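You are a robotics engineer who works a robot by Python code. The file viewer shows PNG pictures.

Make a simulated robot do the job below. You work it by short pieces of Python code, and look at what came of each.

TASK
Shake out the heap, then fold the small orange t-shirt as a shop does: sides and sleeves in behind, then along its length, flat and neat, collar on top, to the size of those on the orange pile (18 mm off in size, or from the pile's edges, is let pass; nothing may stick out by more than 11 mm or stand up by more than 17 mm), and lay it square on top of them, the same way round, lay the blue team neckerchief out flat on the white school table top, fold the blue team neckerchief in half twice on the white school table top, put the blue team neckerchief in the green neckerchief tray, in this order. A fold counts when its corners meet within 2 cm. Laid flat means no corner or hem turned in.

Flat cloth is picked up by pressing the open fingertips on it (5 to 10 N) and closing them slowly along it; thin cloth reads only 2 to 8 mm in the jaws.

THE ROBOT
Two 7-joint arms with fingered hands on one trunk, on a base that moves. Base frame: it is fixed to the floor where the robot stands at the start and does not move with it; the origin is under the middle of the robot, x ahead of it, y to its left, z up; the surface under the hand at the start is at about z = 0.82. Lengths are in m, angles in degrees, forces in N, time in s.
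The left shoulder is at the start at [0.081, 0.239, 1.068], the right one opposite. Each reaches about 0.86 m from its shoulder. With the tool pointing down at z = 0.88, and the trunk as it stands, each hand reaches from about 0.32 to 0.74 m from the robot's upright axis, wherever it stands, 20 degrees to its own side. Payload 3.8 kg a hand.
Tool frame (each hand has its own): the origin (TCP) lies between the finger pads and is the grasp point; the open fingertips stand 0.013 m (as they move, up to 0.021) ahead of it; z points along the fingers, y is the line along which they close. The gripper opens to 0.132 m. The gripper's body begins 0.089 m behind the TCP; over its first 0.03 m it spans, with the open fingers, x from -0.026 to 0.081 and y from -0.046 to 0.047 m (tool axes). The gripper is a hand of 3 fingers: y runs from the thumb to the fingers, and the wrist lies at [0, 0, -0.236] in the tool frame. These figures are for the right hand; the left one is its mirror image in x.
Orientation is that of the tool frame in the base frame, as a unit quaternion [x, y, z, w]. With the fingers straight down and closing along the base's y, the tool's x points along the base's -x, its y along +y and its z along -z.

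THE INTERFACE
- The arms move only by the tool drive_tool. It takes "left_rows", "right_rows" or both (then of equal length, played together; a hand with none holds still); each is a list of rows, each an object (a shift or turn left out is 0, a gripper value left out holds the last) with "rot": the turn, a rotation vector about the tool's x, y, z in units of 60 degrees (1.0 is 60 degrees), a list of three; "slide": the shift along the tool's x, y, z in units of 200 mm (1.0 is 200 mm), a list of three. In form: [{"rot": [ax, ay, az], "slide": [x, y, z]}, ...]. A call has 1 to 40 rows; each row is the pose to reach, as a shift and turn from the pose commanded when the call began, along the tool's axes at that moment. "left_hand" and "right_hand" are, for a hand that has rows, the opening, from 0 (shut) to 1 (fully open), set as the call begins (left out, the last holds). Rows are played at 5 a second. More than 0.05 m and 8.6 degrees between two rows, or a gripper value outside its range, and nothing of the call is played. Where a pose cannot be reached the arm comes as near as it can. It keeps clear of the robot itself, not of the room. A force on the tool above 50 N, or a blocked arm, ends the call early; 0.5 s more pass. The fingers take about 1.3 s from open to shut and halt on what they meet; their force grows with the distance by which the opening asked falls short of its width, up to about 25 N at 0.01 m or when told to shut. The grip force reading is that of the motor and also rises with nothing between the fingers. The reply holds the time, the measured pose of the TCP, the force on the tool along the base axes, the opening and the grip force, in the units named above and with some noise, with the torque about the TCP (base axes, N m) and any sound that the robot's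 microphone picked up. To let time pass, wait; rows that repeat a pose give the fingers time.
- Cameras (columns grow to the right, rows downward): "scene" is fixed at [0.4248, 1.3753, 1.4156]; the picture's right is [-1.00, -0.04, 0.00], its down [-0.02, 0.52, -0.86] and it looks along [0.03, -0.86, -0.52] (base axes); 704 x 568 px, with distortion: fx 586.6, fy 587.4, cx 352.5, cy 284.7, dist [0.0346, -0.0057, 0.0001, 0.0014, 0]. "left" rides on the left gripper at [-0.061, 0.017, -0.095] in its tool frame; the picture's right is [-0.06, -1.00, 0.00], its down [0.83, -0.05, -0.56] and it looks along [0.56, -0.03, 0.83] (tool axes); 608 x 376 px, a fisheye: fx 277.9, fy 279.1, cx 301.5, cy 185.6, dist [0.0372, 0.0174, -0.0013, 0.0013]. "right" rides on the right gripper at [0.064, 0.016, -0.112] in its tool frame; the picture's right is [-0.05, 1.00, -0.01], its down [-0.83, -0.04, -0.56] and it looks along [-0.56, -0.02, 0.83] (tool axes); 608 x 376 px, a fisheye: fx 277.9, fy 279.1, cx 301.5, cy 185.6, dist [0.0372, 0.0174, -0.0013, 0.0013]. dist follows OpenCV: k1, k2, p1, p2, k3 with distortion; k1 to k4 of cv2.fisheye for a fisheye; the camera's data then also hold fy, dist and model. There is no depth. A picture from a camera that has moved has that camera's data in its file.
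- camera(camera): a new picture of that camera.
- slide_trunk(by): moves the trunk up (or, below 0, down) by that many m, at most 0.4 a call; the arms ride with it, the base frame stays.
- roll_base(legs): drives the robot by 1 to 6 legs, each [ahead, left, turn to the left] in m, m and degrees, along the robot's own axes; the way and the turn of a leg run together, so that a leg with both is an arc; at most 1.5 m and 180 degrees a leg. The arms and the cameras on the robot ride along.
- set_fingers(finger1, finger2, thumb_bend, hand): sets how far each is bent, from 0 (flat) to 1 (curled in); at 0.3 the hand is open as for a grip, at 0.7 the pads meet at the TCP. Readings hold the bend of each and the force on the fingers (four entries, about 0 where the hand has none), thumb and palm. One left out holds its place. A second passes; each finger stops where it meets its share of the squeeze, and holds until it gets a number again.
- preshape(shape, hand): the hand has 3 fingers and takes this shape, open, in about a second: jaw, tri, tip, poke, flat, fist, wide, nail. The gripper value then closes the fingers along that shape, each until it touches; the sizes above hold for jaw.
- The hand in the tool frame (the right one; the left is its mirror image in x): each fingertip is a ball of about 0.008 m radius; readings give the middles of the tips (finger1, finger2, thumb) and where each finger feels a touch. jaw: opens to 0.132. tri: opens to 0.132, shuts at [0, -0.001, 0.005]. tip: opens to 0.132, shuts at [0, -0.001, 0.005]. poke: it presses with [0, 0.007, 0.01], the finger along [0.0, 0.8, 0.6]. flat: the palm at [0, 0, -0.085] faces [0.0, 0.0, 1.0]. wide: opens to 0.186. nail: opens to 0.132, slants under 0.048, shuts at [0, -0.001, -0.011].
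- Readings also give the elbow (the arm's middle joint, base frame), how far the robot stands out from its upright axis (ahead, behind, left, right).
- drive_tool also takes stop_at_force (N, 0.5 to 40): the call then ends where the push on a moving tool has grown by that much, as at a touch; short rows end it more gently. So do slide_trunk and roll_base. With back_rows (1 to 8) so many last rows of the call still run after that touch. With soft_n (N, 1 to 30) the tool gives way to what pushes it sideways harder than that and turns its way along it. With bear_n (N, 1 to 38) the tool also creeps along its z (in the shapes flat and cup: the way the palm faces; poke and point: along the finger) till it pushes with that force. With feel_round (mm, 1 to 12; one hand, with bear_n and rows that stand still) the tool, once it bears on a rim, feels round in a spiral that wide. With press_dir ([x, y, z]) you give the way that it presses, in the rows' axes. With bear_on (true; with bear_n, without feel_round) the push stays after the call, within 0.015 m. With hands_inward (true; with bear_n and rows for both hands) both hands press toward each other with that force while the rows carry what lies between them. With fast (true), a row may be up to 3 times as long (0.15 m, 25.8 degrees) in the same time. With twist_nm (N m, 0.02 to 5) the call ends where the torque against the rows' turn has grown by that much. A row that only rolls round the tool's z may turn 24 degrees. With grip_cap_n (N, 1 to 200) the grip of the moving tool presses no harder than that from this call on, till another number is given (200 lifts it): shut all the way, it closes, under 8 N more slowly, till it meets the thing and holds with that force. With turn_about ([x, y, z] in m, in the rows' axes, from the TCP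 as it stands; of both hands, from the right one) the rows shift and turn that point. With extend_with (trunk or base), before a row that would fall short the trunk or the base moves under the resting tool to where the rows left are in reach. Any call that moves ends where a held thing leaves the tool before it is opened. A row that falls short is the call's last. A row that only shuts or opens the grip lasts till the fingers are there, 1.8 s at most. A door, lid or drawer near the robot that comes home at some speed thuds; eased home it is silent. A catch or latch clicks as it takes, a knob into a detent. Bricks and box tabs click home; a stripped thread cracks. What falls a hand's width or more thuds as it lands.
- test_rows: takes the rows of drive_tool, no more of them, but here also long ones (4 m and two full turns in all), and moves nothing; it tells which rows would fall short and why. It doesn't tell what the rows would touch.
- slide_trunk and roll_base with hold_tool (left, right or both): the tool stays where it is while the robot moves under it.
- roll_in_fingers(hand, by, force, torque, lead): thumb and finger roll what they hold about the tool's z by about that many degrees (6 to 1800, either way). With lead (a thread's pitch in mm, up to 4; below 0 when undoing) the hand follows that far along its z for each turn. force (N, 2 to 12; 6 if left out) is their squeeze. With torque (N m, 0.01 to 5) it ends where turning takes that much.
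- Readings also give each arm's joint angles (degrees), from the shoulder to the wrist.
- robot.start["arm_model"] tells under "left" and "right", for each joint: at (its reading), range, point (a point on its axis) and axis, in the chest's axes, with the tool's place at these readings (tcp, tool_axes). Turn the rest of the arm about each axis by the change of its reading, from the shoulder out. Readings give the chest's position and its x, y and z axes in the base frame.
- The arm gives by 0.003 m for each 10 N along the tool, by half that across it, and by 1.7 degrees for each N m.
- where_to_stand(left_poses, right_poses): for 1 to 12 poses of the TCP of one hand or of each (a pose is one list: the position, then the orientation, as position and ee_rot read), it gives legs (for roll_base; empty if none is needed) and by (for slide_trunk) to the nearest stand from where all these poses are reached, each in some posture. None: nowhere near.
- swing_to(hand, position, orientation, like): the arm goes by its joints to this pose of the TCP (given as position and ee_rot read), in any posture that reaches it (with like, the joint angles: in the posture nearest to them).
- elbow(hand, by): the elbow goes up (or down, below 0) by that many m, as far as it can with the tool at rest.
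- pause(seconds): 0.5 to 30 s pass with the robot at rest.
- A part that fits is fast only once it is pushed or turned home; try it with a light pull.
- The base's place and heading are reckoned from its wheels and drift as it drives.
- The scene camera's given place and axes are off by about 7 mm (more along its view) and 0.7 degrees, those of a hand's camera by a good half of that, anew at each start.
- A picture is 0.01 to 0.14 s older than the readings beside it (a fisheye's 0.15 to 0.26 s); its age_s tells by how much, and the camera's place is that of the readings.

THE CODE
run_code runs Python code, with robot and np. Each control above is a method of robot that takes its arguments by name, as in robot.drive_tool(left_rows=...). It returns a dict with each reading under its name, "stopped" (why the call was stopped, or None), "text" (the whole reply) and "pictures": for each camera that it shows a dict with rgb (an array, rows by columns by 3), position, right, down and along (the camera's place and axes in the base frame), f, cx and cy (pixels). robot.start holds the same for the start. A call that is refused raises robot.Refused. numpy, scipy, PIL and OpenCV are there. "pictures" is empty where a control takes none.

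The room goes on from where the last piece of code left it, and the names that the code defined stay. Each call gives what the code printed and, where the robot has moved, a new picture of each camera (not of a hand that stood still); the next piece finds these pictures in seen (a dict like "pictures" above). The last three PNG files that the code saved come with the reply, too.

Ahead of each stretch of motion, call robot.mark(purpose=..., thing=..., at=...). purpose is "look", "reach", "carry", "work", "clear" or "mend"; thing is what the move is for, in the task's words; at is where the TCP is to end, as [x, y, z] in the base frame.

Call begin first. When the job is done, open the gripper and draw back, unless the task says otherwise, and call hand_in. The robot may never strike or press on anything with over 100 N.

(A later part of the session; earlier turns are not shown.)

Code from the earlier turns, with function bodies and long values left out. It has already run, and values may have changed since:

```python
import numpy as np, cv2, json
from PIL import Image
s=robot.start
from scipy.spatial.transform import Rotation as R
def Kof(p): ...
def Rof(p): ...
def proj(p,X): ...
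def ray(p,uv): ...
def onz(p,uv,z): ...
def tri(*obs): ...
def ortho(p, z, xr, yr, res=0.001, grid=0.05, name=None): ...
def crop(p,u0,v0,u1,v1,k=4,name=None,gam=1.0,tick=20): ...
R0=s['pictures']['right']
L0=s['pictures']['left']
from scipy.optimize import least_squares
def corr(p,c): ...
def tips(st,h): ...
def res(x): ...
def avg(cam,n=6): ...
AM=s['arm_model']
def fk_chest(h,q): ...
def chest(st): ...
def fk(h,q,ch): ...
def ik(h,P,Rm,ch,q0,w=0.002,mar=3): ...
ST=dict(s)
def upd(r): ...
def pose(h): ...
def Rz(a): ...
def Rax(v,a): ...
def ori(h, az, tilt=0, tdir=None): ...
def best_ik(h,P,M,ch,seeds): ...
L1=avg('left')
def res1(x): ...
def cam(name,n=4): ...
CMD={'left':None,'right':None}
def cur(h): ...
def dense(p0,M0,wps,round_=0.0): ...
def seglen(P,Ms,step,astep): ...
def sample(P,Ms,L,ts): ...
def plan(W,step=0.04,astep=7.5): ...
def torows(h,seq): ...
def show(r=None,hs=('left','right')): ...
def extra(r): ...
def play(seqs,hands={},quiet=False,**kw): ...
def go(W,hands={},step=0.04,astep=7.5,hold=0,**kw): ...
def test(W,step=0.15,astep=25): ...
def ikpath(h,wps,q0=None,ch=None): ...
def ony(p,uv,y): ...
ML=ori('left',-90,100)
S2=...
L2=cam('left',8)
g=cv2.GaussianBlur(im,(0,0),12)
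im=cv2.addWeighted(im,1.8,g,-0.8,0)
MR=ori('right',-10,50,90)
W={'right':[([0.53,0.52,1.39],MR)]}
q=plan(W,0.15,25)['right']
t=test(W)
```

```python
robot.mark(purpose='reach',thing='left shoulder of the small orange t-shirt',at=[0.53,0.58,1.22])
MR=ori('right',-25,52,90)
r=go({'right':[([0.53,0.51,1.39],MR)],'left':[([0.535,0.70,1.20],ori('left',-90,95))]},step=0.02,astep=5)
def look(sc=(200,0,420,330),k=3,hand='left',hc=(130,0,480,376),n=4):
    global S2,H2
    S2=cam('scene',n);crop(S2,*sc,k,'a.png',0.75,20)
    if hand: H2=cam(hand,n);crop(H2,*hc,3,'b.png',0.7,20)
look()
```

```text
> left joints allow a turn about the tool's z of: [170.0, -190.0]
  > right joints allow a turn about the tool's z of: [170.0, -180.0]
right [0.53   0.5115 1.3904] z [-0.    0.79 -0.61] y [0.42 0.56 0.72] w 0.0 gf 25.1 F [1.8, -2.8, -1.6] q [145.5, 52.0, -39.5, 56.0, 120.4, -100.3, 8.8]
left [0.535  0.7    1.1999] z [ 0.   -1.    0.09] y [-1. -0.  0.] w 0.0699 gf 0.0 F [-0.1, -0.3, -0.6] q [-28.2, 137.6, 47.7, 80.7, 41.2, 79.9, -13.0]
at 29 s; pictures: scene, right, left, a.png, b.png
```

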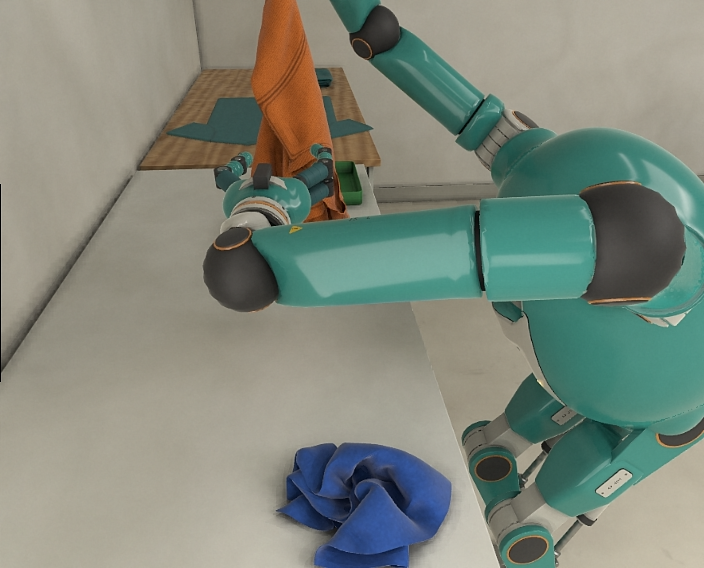

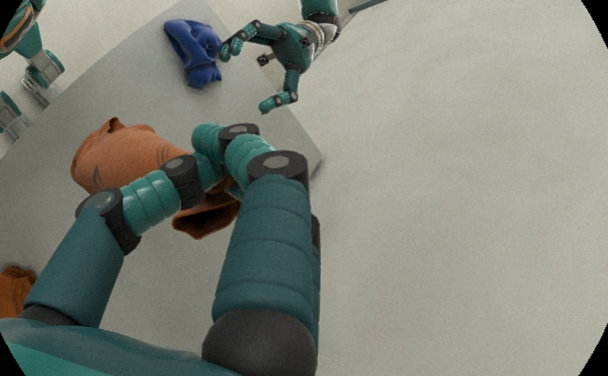

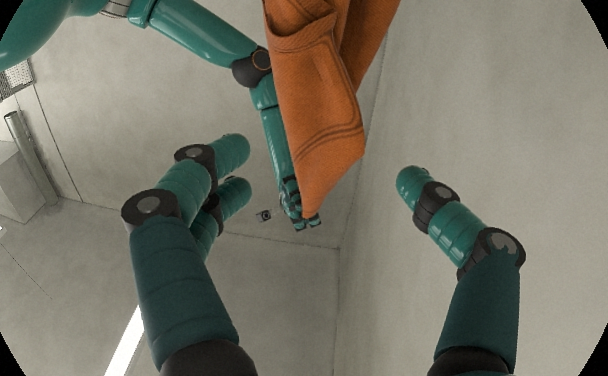

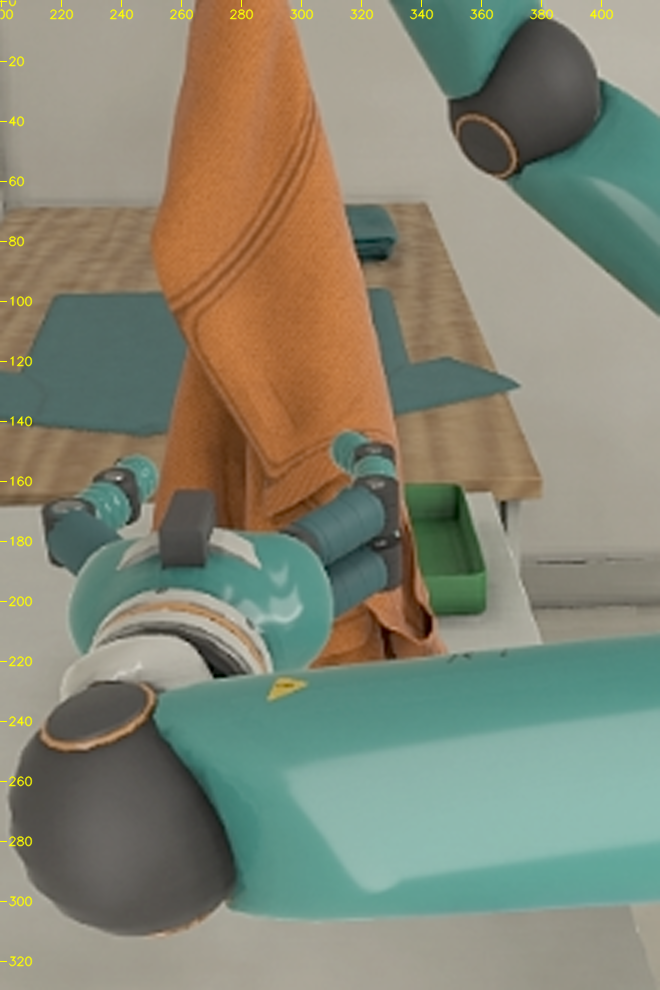

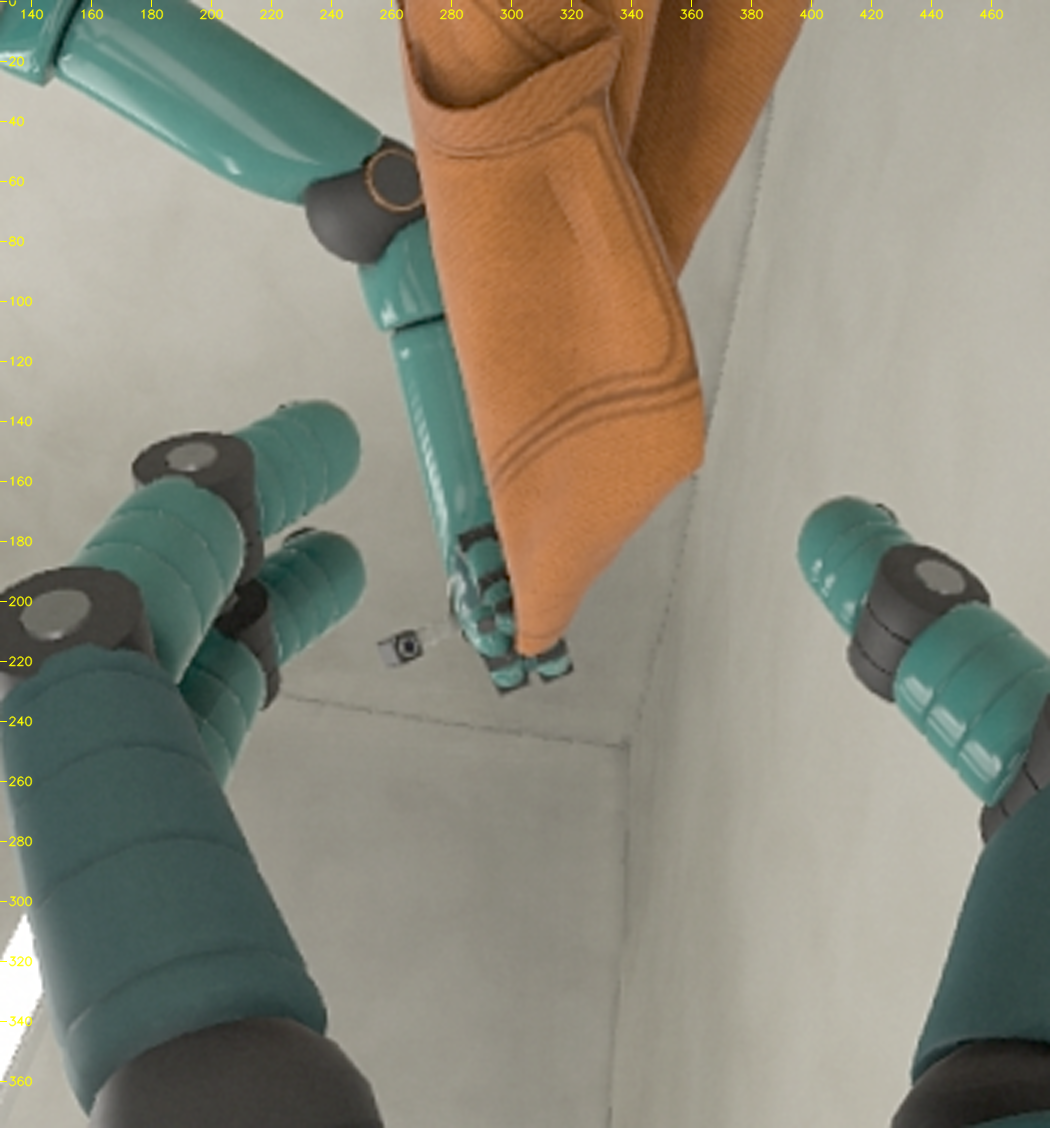

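```python
look(sc=(230,0,350,190),k=5,hc=(240,0,400,240))
crop(H2,240,0,400,240,4,'b.png',0.7,10)
for a,b in [((259,105),(361,124)),((250,79),(364,154)),((290,160),(332,30)),((305,40),(293,162))]:
    print(a,b,tri((S2,a),(H2,b)))
print(proj(H2,tips(ST,'left')),proj(H2,tips(ST,'right')),proj(S2,tips(ST,'left')))
```

```text
(259, 105) (361, 124) (array([0.5823, 0.5658, 1.2312]), [0.0038, 0.0038])
(250, 79) (364, 154) (array([0.5917, 0.5647, 1.2645]), [0.0038, 0.0038])
(290, 160) (332, 30) (array([0.5471, 0.5496, 1.1507]), [0.0042, 0.0042])
(305, 40) (293, 162) (array([0.5211, 0.5213, 1.3079]), [0.0039, 0.0039])
[[222.2846 152.7775]
 [227.0956 195.2365]
 [403.7588 186.2362]] [[285.1488 207.7535]
 [303.4965 205.8222]
 [293.3722 205.1631]] [[316.1569 166.8471]
 [315.0219 148.1148]
 [242.2627 157.9277]]
at 29 s; pictures: a.png, b.png
```

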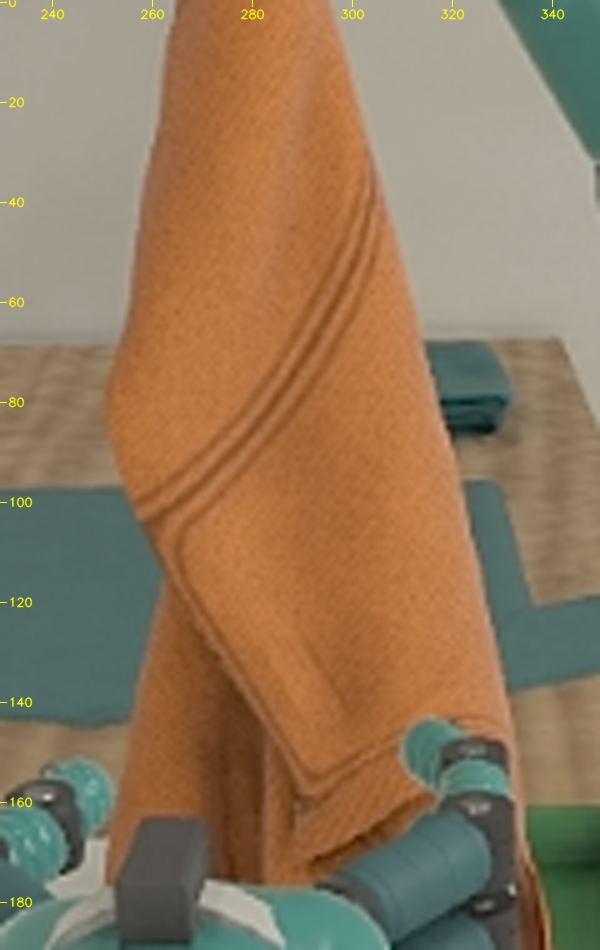

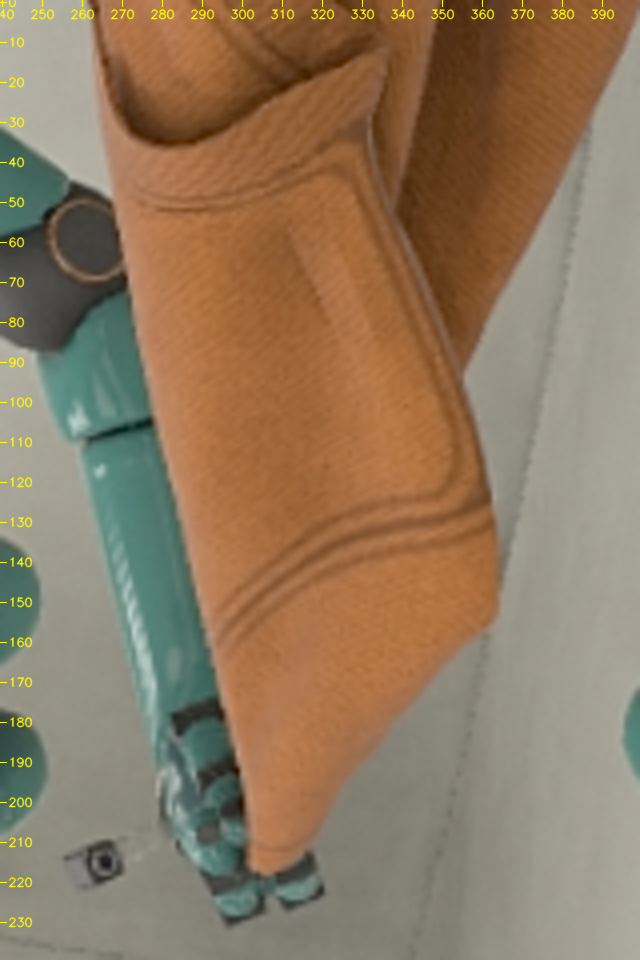

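```python
H2raw=avg('left',1)
# left-camera correction: own fingertips + shared landmarks
ownL=list(zip(tips(ST,'left'),[(233,149.5),(235.5,192),(411.5,181.5)]))
prs=[((259,105),(361,124)),((250,79),(364,154)),((290,160),(332,30)),((305,40),(293,162))]
def resL(x):
    H=corr(H2raw,x);r=[]
    for X,uv in ownL: r+=list((proj(H,X)[0]-uv)/2.0)
    for a,b in prs:
        X,_=tri((S2,a),(H,b)); r+=list((proj(S2,X)[0]-a)/2)+list((proj(H,X)[0]-b)/3)
    r+=list(x[:3]/np.radians(0.6))+list(x[3:6]/0.005)
    return np.array(r)
oL=least_squares(resL,np.zeros(6));cL=oL.x;print(np.degrees(cL[:3]),cL[3:],oL.fun.round(1))
H2=corr(H2raw,cL)
for a,b in prs: print(a,b,tri((S2,a),(H2,b)))
for yaw in(15,25):
    MR2=Rz(yaw)@MR
    ikpath('right',[([0.48,0.51,1.39],MR2)])
for az in(-105,-115,-125):
    ikpath('left',[([0.51,0.565,1.225],ori('left',az,92))])
```

```text
[-0.012   0.52    0.0326] [-0.0034  0.0018 -0.0008] [-0.3 -0.3  0.5 -0.2  0.3  0.6 -0.4  0.1 -0.4 -0.  -0.4  0.1 -0.3 -0.
 -0.6 -0.  -0.7 -0.1 -0.4 -0.  -0.3 -0.  -0.   0.9  0.1 -0.7  0.4 -0.2]
(259, 105) (361, 124) (array([0.5792, 0.5681, 1.2322]), [0.0011, 0.0011])
(250, 79) (364, 154) (array([0.5885, 0.567 , 1.2654]), [0.001, 0.001])
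(290, 160) (332, 30) (array([0.5441, 0.5534, 1.1519]), [0.0017, 0.0017])
(305, 40) (293, 162) (array([0.5177, 0.5253, 1.3081]), [0.0009, 0.0009])
[0.48 0.51 1.39] [ 144.   50.  -35.   56.  128. -105.    4.] 0.0 0.0
[0.48 0.51 1.39] [ 147.   46.  -37.   45.  132. -112.   -7.] 0.0 0.0
[0.51  0.565 1.225] [-49. 144.  90.  85.  21.  66.   2.] 0.012 3.8
[0.51  0.565 1.225] [-49. 144.  90.  85.  22.  71.   2.] 0.029 9.5
[0.51  0.565 1.225] [-50. 144.  90.  84.  22.  76.   2.] 0.046 15.3
at 29 s; pictures: none, as the robot has not moved
```

```python
def allik(h,P,M,n=25,ch=None,seed=1):
    rg=np.array(AM[h]['range']);rng=np.random.default_rng(seed);out=[]
    for i in range(n):
        q0=rng.uniform(rg[:,0],rg[:,1]);q0[0]=rng.uniform(60,130);q0[1]=rng.uniform(20,90);q0[2]=rng.uniform(-100,-20)
        q,e,a=ik(h,np.array(P),M,ch or chest(ST),q0)
        if e<1e-3 and a<.5: out.append(q)
    return out
def sim_swing(h,q1):
    q0=np.array(ST[h+'_joint angles'])
    return np.array([fk(h,q0+(q1-q0)*t,chest(ST))[0] for t in np.linspace(0,1,9)])
for az in(-112,68):
    M=ori('left',az,90,-112);print('az',az)
    for q in allik('left',[0.57,0.66,1.225],M,14):
        print(q.round(0),fk('left',q,chest(ST))[2][3].round(2))
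```

```text
az -112
[ 148.   53. -144.   53. -127. -112.  169.] [0.36 0.86 1.25]
[119.  60. -69.  53.   5.  98.  15.] [0.37 0.92 1.15]
[124.  61. -82.  53.  13.  99.  10.] [0.37 0.92 1.17]
[ 141.   58. -124.   52.   39.  106.   -4.] [0.36 0.89 1.23]
[124.  61. -83.  53.  13.  99.  10.] [0.37 0.92 1.17]
[ 148.   53. -144.   53. -127. -112.  169.] [0.36 0.86 1.25]
[ 103.   43.  -11.   52.  142. -105. -142.] [0.41 0.87 1.07]
[ 102.   37.    2.   52.  130. -110. -137.] [0.41 0.85 1.05]
[ 102.   34.    8.   52.  126. -112. -135.] [0.42 0.84 1.05]
[128.  61. -91.  53.  19. 100.   7.] [0.36 0.91 1.18]
az 68
[ 148.   53. -144.   53.   53.  112.  169.] [0.36 0.86 1.25]
[ 107.   53.  -37.   52.  -17.  100. -152.] [0.39 0.9  1.1 ]
[ 106.   51.  -33.   52.  160. -100.   29.] [0.39 0.9  1.09]
[ 123.   61.  -79.   53.   11.   99. -169.] [0.37 0.92 1.16]
[ 105.   49.  -27.   52.  155. -102.   32.] [0.39 0.89 1.08]
[ 128.   61.  -92.   53. -161. -100.    6.] [0.36 0.91 1.18]
[ 117.   59.  -65.   53.    2.   98. -164.] [0.37 0.92 1.14]
[ 102.   34.    8.   52.  126. -112.   45.] [0.42 0.84 1.05]
[ 103.   44.  -14.   52.  144. -105.   37.] [0.4  0.88 1.07]
[ 104.   48.  -23.   52.  -28.  102. -147.] [0.4  0.89 1.08]
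[ 107.   52.  -35.   52.  161. -100.   28.] [0.39 0.9  1.1 ]
[ 105.   50.  -29.   52.  156. -101.   31.] [0.39 0.9  1.09]
[ 111.   56.  -50.   52.   -8.   99. -158.] [0.38 0.91 1.12]
[ 148.   53. -144.   53.   53.  112.  169.] [0.36 0.86 1.25]
at 29 s; pictures: none, as the robot has not moved
```

```python
print(sim_swing('left',np.array([106,51,-33,52,160,-100,29.])))
print(sim_swing('left',np.array([119,60,-69,53,5,98,15.])))
W={'left':[([0.55,0.62,1.225],ori('left',-112,90))]};t=test(W)
W={'left':[([0.55,0.62,1.225],ori('left',-112,90)),([0.52,0.62,1.40],ori('left',-112,60)),([0.6,0.65,1.2],ori('left',-112,45,0)),([0.83,0.72,0.86],ori('left',-112,30,0))]};t=test(W)
```

```text
[[0.5347 0.6993 1.1999]
 [0.6045 0.8453 1.3283]
 [0.6058 1.046  1.3905]
 [0.5918 1.2119 1.3355]
 [0.6217 1.2588 1.2074]
 [0.6881 1.1624 1.1047]
 [0.7251 0.9737 1.0903]
 [0.6814 0.7828 1.1488]
 [0.5716 0.6586 1.2233]]
[[0.5347 0.6993 1.1999]
 [0.5163 0.795  1.2502]
 [0.4887 0.8819 1.2722]
 [0.4722 0.9437 1.2617]
 [0.4813 0.9657 1.2319]
 [0.5137 0.9399 1.2047]
 [0.5517 0.8691 1.196 ]
 [0.5739 0.7681 1.2077]
 [0.5686 0.6589 1.2294]]
left hand would fall short: row 1 (row 1: joint 2 at its end (1 is at the shoulder); short by 0.038 m and 11.0 degrees; another posture of the arm reaches the last pose; with extend_with the robot looks for a place from which the rows are in reach)
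left fingertips at the last pose, as now bent (base frame): [[0.508, 0.63, 1.213], [0.508, 0.63, 1.237], [0.589, 0.599, 1.225]]
left hand would fall short: row 1, 2, 3, 4, 5, 6, 7, 8, 9 (row 1: joint 2 at its end (1 is at the shoulder); short by 0.039 m and 11.0 degrees; another posture of the arm reaches the last pose; with extend_with the robot looks for a place from which the rows are in reach)
left fingertips at the last pose, as now bent (base frame): [[0.802, 0.747, 0.837], [0.794, 0.724, 0.832], [0.867, 0.703, 0.877]]
at 29 s; pictures: scene
```

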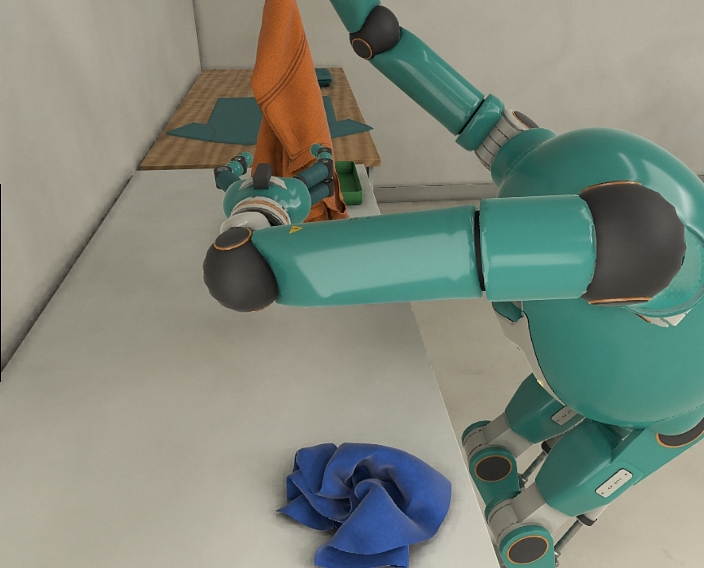

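```python
ML=ori('left',-108,90);GL=np.array([0.560,0.558,1.224]);pre=GL-ML[:,2]*0.09
q,e,a=ik('left',pre,ML,chest(ST),np.array([119,60,-69,53,5,98,15.]));print(q,e,a,pre)
robot.mark(purpose='reach',thing='left shoulder of the small orange t-shirt',at=GL.tolist())
r=upd(robot.swing_to(hand='left',position=pre.tolist(),orientation=R.from_matrix(ML).as_quat().tolist(),like=q.tolist()));CMD['left']=None;extra(r);show(r)
look(sc=(230,0,350,190),k=5,hc=(160,0,460,300))
print(proj(H2,[GL,[0.5792,0.5681,1.2322]]))
```

```text
[118.9985  58.8962 -69.6373  52.9251   3.9994  93.3205  14.2137] 4.4125840193936244e-07 0.00022248915561815866 [0.5878 0.6436 1.224 ]
left [0.588  0.644  1.2241] z [-0.3  -0.95  0.  ] y [-0.95  0.3   0.  ] w 0.0699 gf 0.0 F [-0.4, -0.2, 0.1] q [138.0, 58.3, -114.3, 52.7, 33.2, 98.7, -1.4]
right [0.5301 0.5116 1.3902] z [-0.    0.79 -0.61] y [0.42 0.56 0.72] w 0.0 gf 24.9 F [1.9, -2.8, -1.6] q [145.5, 52.0, -39.5, 55.9, 120.4, -100.4, 8.8]
[[291.0788 111.8784]
 [310.7707 130.5633]]
at 36 s; pictures: scene, left, a.png, b.png
```

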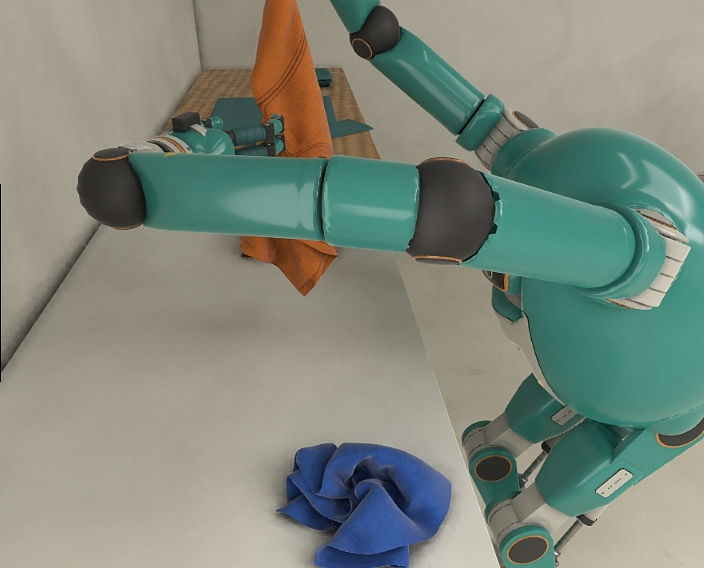

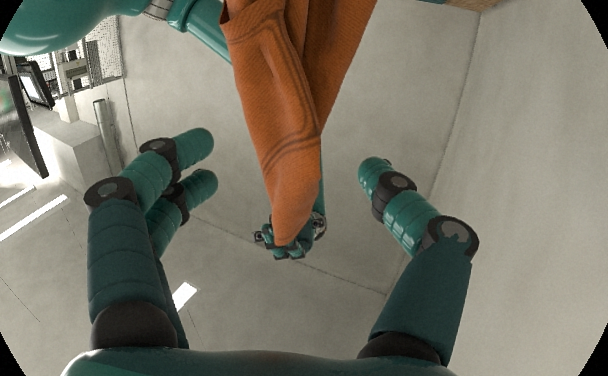

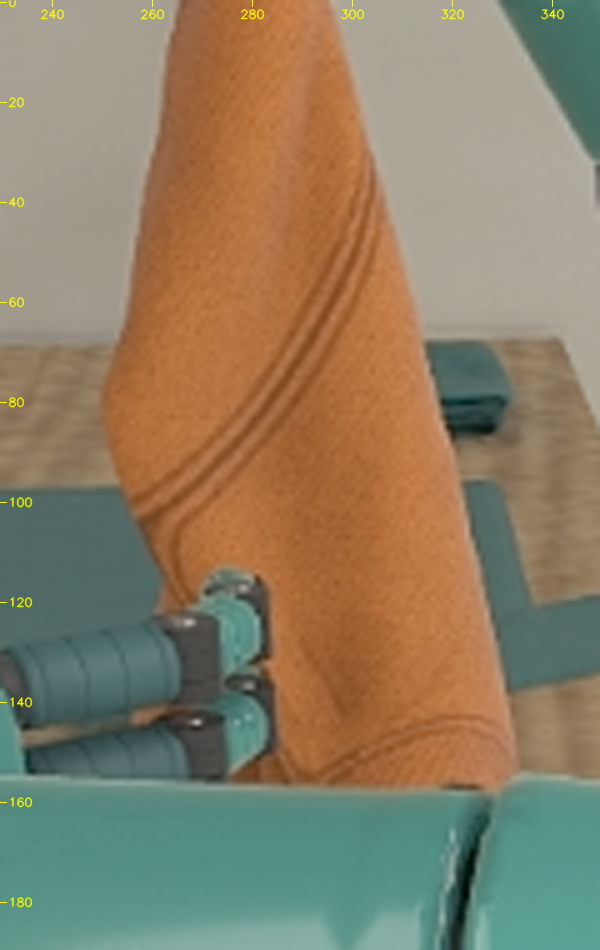

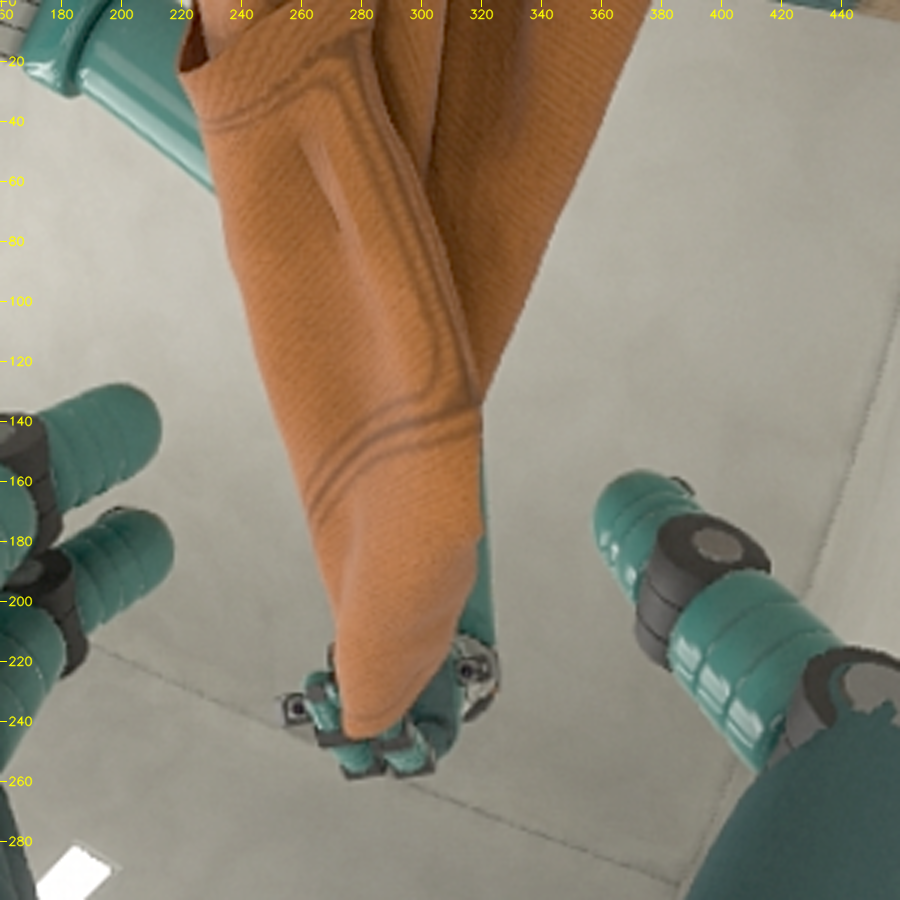

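```python
print(ST['left_fingertips'],ST['left_bend'])
print(proj(H2,tips(ST,'left')),proj(H2,tips(ST,'right')))
Hr=avg('left',1);print({k:v for k,v in Hr.items() if k!='rgb'})
p,M=pose('left');print(M.T@(Hr['position']-p),Rof(Hr)@M)
print(tri((S2,(259,105)),(H2,(319,135))),tri((S2,(250,79)),(H2,(320,178))))
Image.fromarray(np.vstack([H2raw['rgb'],Hr['rgb'],L1['rgb']])).save('a.png')
```

```text
[[-0.0114, 0.0433, 0.0063], [0.0123, 0.043, 0.0061], [0.0004, -0.0443, 0.004]] [0.49, 0.49, 0.49]
[[198.3638 142.7288]
 [204.61   183.6379]
 [373.9792 174.7485]] [[265.8622 226.8859]
 [284.897  228.8689]
 [274.8732 225.8942]]
{'position': array([0.6294, 0.7475, 1.1545]), 'right': array([ 0.9516, -0.3011, -0.0612]), 'down': array([0.2153, 0.5116, 0.8318]), 'along': array([-0.2191, -0.8047,  0.5518]), 'f': 277.9, 'cx': 301.5, 'cy': 185.6, 'fy': 279.1, 'dist': array([ 0.0372,  0.0174, -0.0013,  0.0013]), 'model': 'fisheye', 'age_s': 0.235}
[-0.0696 -0.0079 -0.1112] [[-0.0612 -0.9981 -0.0028]
 [ 0.8318 -0.0494 -0.5529]
 [ 0.5518 -0.0362  0.8332]]
(array([0.5818, 0.5653, 1.2337]), [0.0038, 0.0038]) (array([0.5885, 0.5711, 1.2672]), [0.002, 0.002])
at 36 s; pictures: a.png
```

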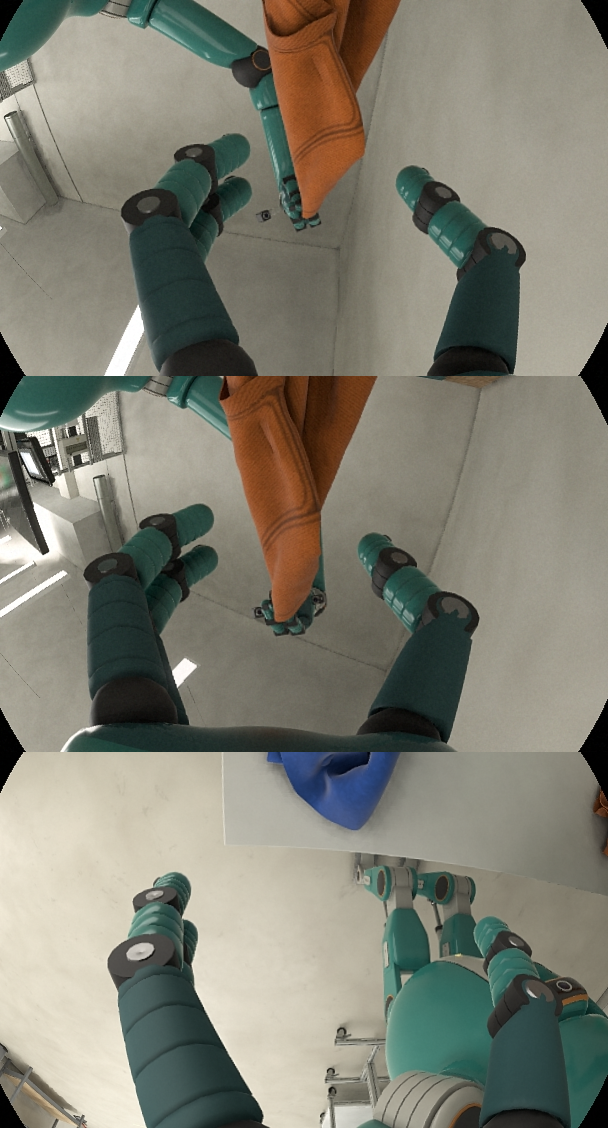

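```python
for nm,P,p,M in[('L0',L0,np.array(s['left_position']),R.from_quat(s['left_ee_rot']).as_matrix()),('L2',L2,np.array([0.5399,0.7601,1.0698]),ori('left',-90,100)),('H2raw',H2raw,np.array([0.535,0.7,1.1999]),ori('left',-90,95)),('now',Hr,*pose('left'))]:
    print(nm,M.T@(P['position']-p),(Rof(P)@M)[2])
for nm,P,p,M in[('R0',R0,np.array(s['right_position']),R.from_quat(s['right_ee_rot']).as_matrix()),('now',avg('right',1),*pose('right'))]:
    print(nm,M.T@(P['position']-p),(Rof(P)@M)[2])
rr=robot.camera(camera='left');print(rr['text'])
```

```text
L0 [-0.0609  0.0175 -0.0946] [ 0.557  -0.0286  0.83  ]
L2 [-0.071  -0.0031 -0.1103] [ 0.552  -0.035   0.8332]
H2raw [-0.07    0.011  -0.1049] [ 0.5565 -0.0378  0.83  ]
now [-0.0696 -0.0079 -0.1112] [ 0.5518 -0.0362  0.8332]
R0 [ 0.0651  0.0161 -0.1122] [-0.5545 -0.0218  0.8318]
now [ 0.0567  0.0421 -0.1087] [-0.5553 -0.023   0.8313]
taken
at 36 s; pictures: none, as the robot has not moved
```

```python
GL=np.array([0.562,0.556,1.224])
r=go({'left':[(GL,ML)]},step=0.02)
H2=cam('left',2);crop(H2,160,0,460,300,3,'b.png',0.7,20)
r=play({'left':[cur('left')]*4},{'left':0.0});print(ST['left_fingertips'])
H2=cam('left',2);crop(H2,160,0,460,300,3,'c.png',0.7,20)
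S2=cam('scene');crop(S2,200,0,350,190,5,'a.png',0.75,20)
```

```text
> left joints allow a turn about the tool's z of: [220.0, -190.0]
left [0.5611 0.5555 1.2237] z [-0.31 -0.95  0.  ] y [-0.95  0.31  0.  ] w 0.0699 gf 0.0 F [-0.5, 0.0, -0.2] q [143.3, 58.2, -114.2, 70.1, 34.8, 82.8, -6.0]
  > left joints allow a turn about the tool's z of: [220.0, -190.0]
left [0.5612 0.556  1.2238] z [-0.31 -0.95  0.  ] y [-0.95  0.31  0.  ] w 0.0 gf 21.7 F [-0.2, -0.2, 0.0] q [143.3, 58.2, -114.2, 70.0, 34.8, 82.8, -6.0]
[[-0.0118, 0.0073, 0.0071], [0.0116, 0.0063, 0.0063], [0.0001, -0.0078, 0.0053]]
at 41 s; pictures: scene, left, b.png, c.png, a.png
```

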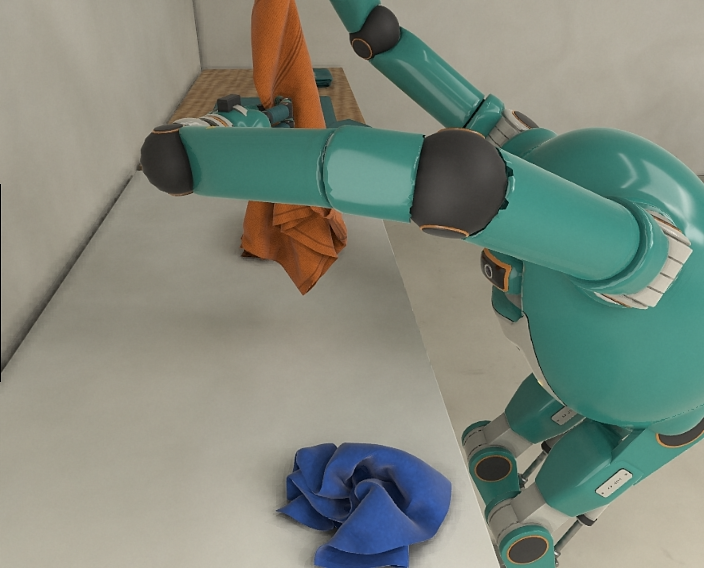

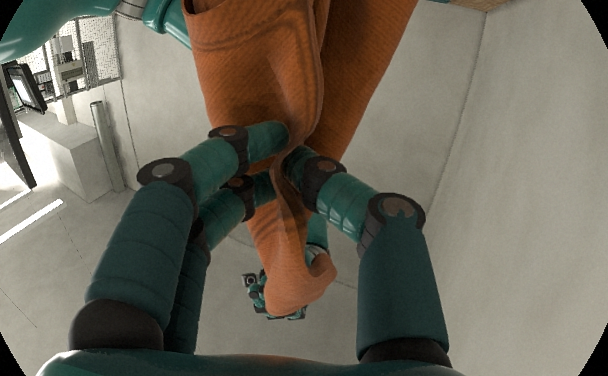

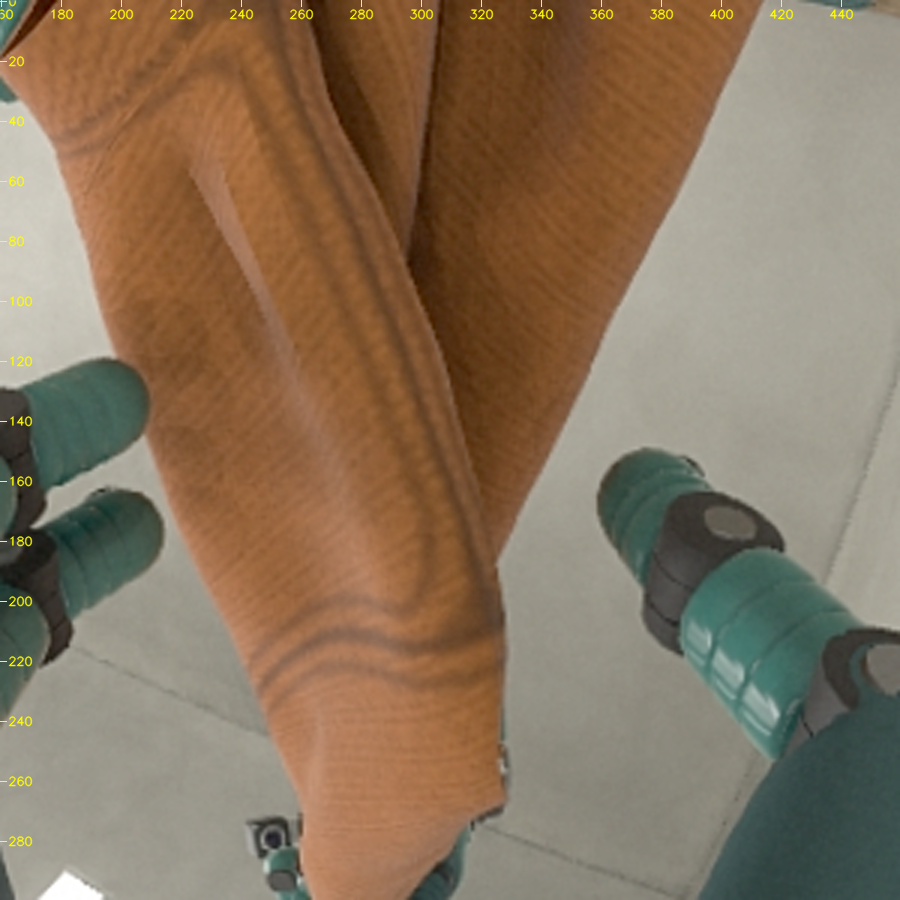

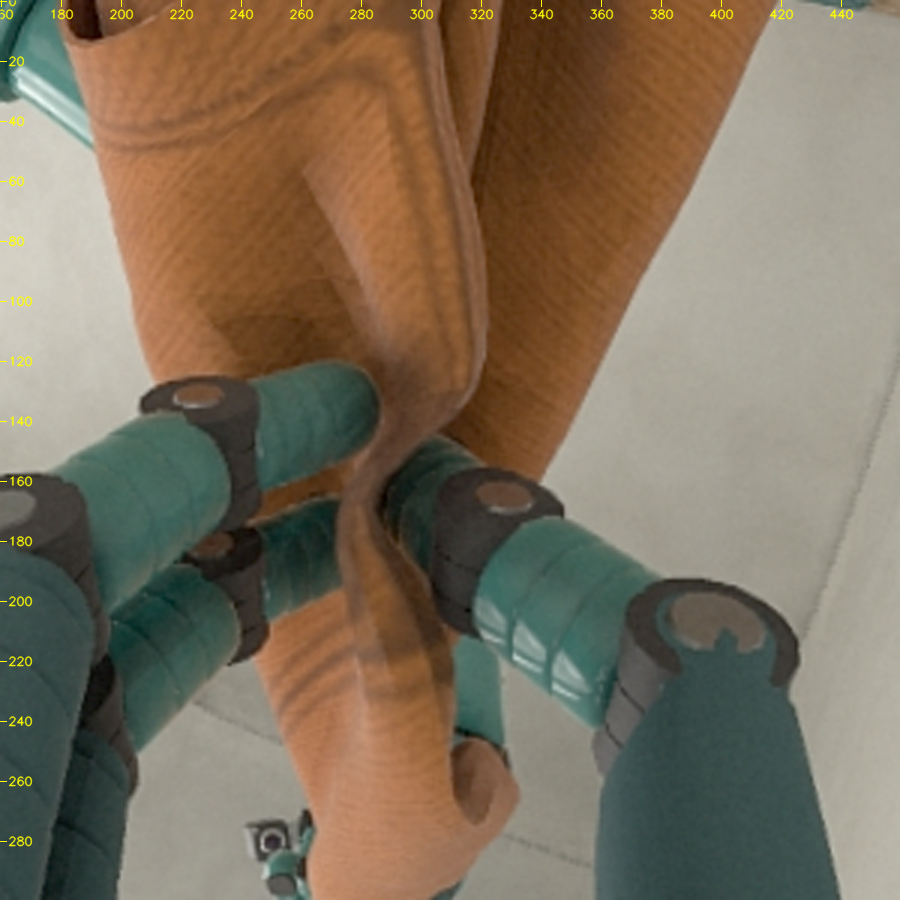

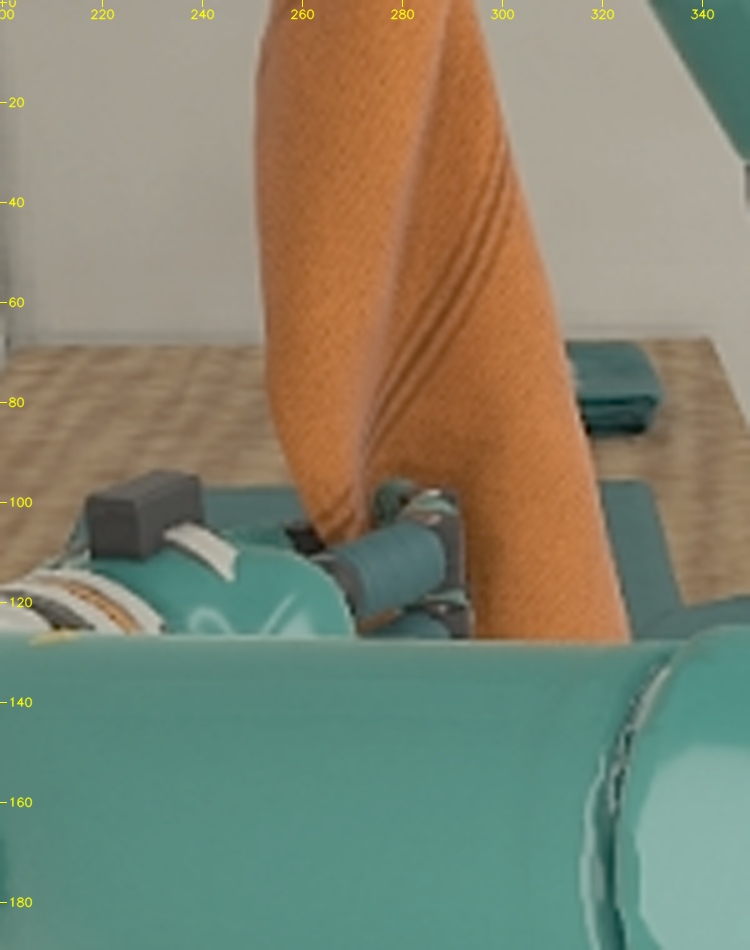

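```python
WL=[([0.56,0.60,1.29],ori('left',-130,75,-100)),([0.55,0.60,1.38],ori('left',-195,60,-90)),([0.54,0.58,1.42],ori('left',-263,55,-83))]
WR=[([0.53,0.43,1.40],ori('right',-40,58,90)),([0.52,0.35,1.27],ori('right',-65,72,90)),([0.52,0.33,1.15],ori('right',-90,85,90))]
ikpath('left',WL);ikpath('right',WR);test({'left':WL,'right':WR});
```

```text
[0.56 0.6  1.29] [ 155.   62. -114.   62.   20.   85.  -18.] 0.0 0.0
[0.55 0.6  1.38] [ 164.   54. -108.   40.    2.   95.  -71.] 0.0 0.0
[0.54 0.58 1.42] [ 167.   46. -101.   27.   -9.  101. -135.] 0.0 0.0
[0.53 0.43 1.4 ] [ 141.   63.  -36.   60.  127. -101.   22.] 0.0 0.0
[0.52 0.35 1.27] [105.  99. -38.  95. 161. -71.  22.] 0.0 0.0
[0.52 0.33 1.15] [ 38.  85.  15. 108. 159. -61.  34.] 0.0 0.0
every row is in reach
left fingertips at the last pose, as now bent (base frame): [[0.547, 0.569, 1.426], [0.543, 0.583, 1.407], [0.534, 0.575, 1.417]]
right fingertips at the last pose, as now bent (base frame): [[0.516, 0.335, 1.162], [0.524, 0.335, 1.138], [0.517, 0.335, 1.15]]
at 44 s; pictures: scene
```

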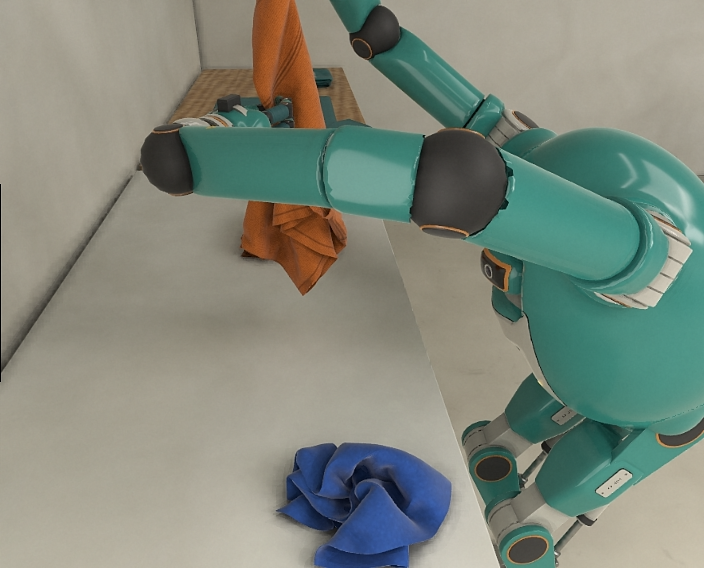

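```python
WL=[([0.56,0.60,1.29],ori('left',-115,65,-103)),([0.55,0.60,1.38],ori('left',-170,52,-90)),([0.54,0.58,1.41],ori('left',-263,50,-83))]
WR=[([0.53,0.43,1.40],ori('right',-40,58,90)),([0.52,0.35,1.28],ori('right',-65,68,90)),([0.52,0.33,1.17],ori('right',-90,80,90))]
t=test({'left':WL,'right':WR})
if 'every row' in t['text']:
    robot.mark(purpose='work',thing='shake out the small orange t-shirt: hang it by one shoulder',at=[0.54,0.58,1.41])
    r=play({'right':[cur('right')]*1},{'right':0.07})
    r=go({'left':WL,'right':WR},step=0.03,astep=7.5)
    look(sc=(180,0,420,330),hand='right')
```

```text
every row is in reach
left fingertips at the last pose, as now bent (base frame): [[0.547, 0.568, 1.415], [0.543, 0.584, 1.398], [0.534, 0.575, 1.407]]
right fingertips at the last pose, as now bent (base frame): [[0.516, 0.336, 1.182], [0.524, 0.334, 1.157], [0.517, 0.335, 1.17]]
  > right joints allow a turn about the tool's z of: [170.0, -180.0]
right [0.53   0.5115 1.3905] z [-0.    0.79 -0.61] y [0.42 0.56 0.72] w 0.0701 gf 0.0 F [1.8, -2.9, -0.6] q [145.5, 52.0, -39.5, 55.9, 120.4, -100.4, 8.8]
  > left joints allow a turn about the tool's z of: [40.0, -310.0]
  > right joints allow a turn about the tool's z of: [140.0, -250.0]
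left [0.5389 0.5804 1.41  ] z [ 0.09 -0.76 -0.64] y [0.99 0.12 0.  ] w 0.0 gf 25.0 F [-0.1, -0.4, -0.9] q [164.8, 41.6, -90.7, 20.2, -21.5, 107.5, -134.1]
right [0.5202 0.3307 1.17  ] z [-0.    0.99 -0.17] y [ 1.  0. -0.] w 0.0703 gf 0.1 F [4.0, -3.7, -0.3] q [48.5, 82.7, 14.6, 105.6, 150.0, -67.4, 45.4]
at 55 s; pictures: scene, right, left, a.png, b.png
```

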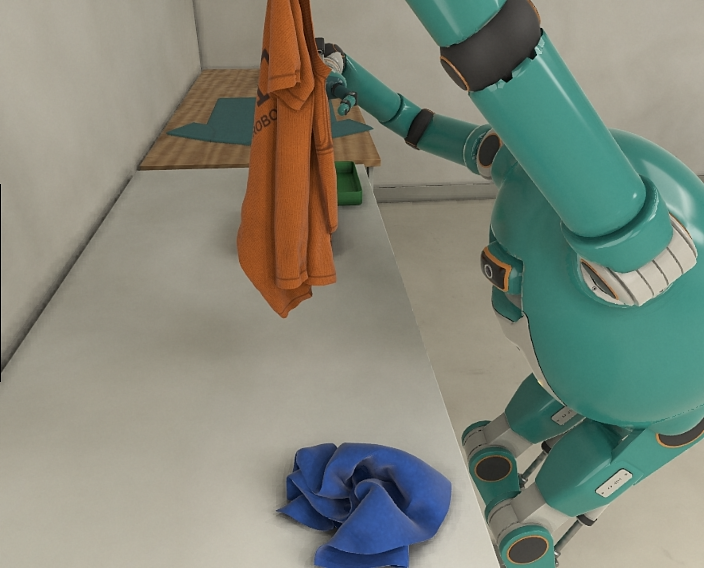

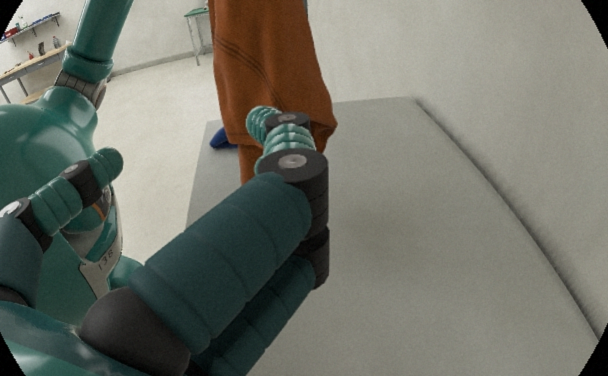

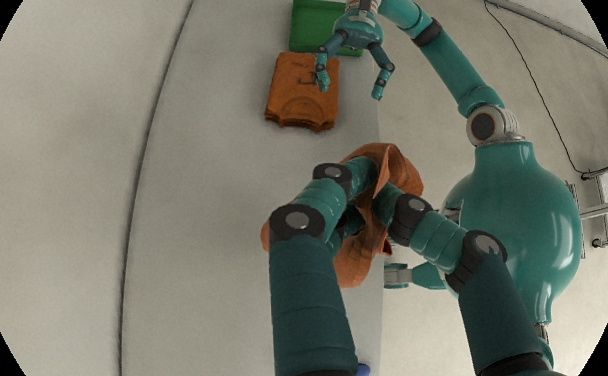

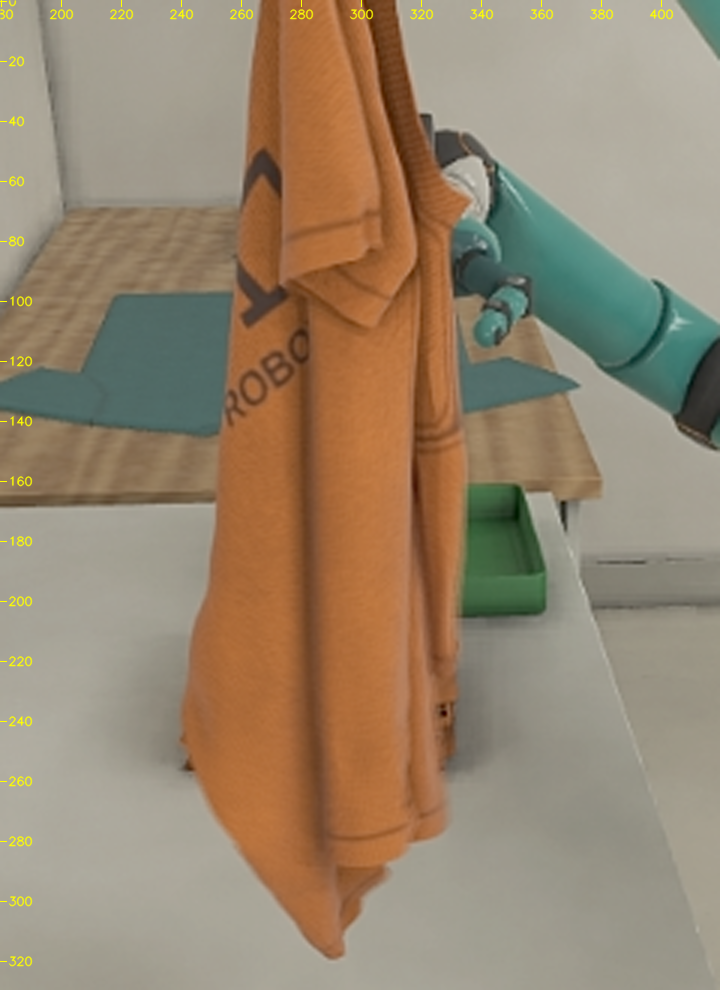

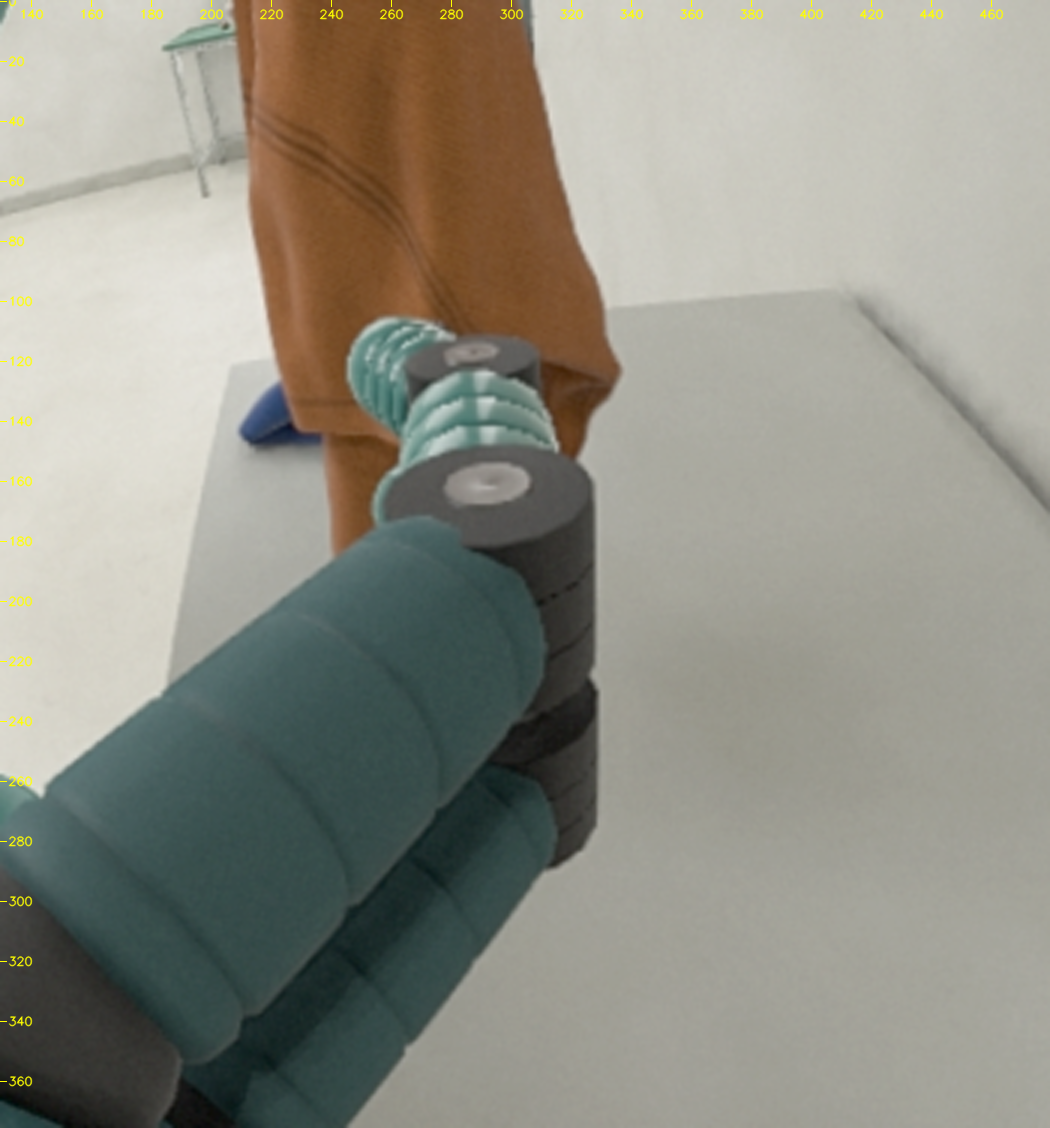

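```python
S2=cam('scene',6);H2=cam('right',6);HL=cam('left',4)
crop(S2,280,30,360,250,5,'a.png',0.7,10)
crop(H2,180,0,360,200,5,'b.png',0.55,10)
crop(HL,240,120,450,310,5,'c.png',0.6,10)
print(tri((S2,(333,145)),(H2,(212,37))),tri((S2,(328,222)),(H2,(228,143))))
```

```text
(array([0.4808, 0.5608, 1.1756]), [0.0016, 0.0016]) (array([0.487 , 0.5269, 1.045 ]), [0.0048, 0.0048])
at 58 s; pictures: a.png, b.png, c.png
```

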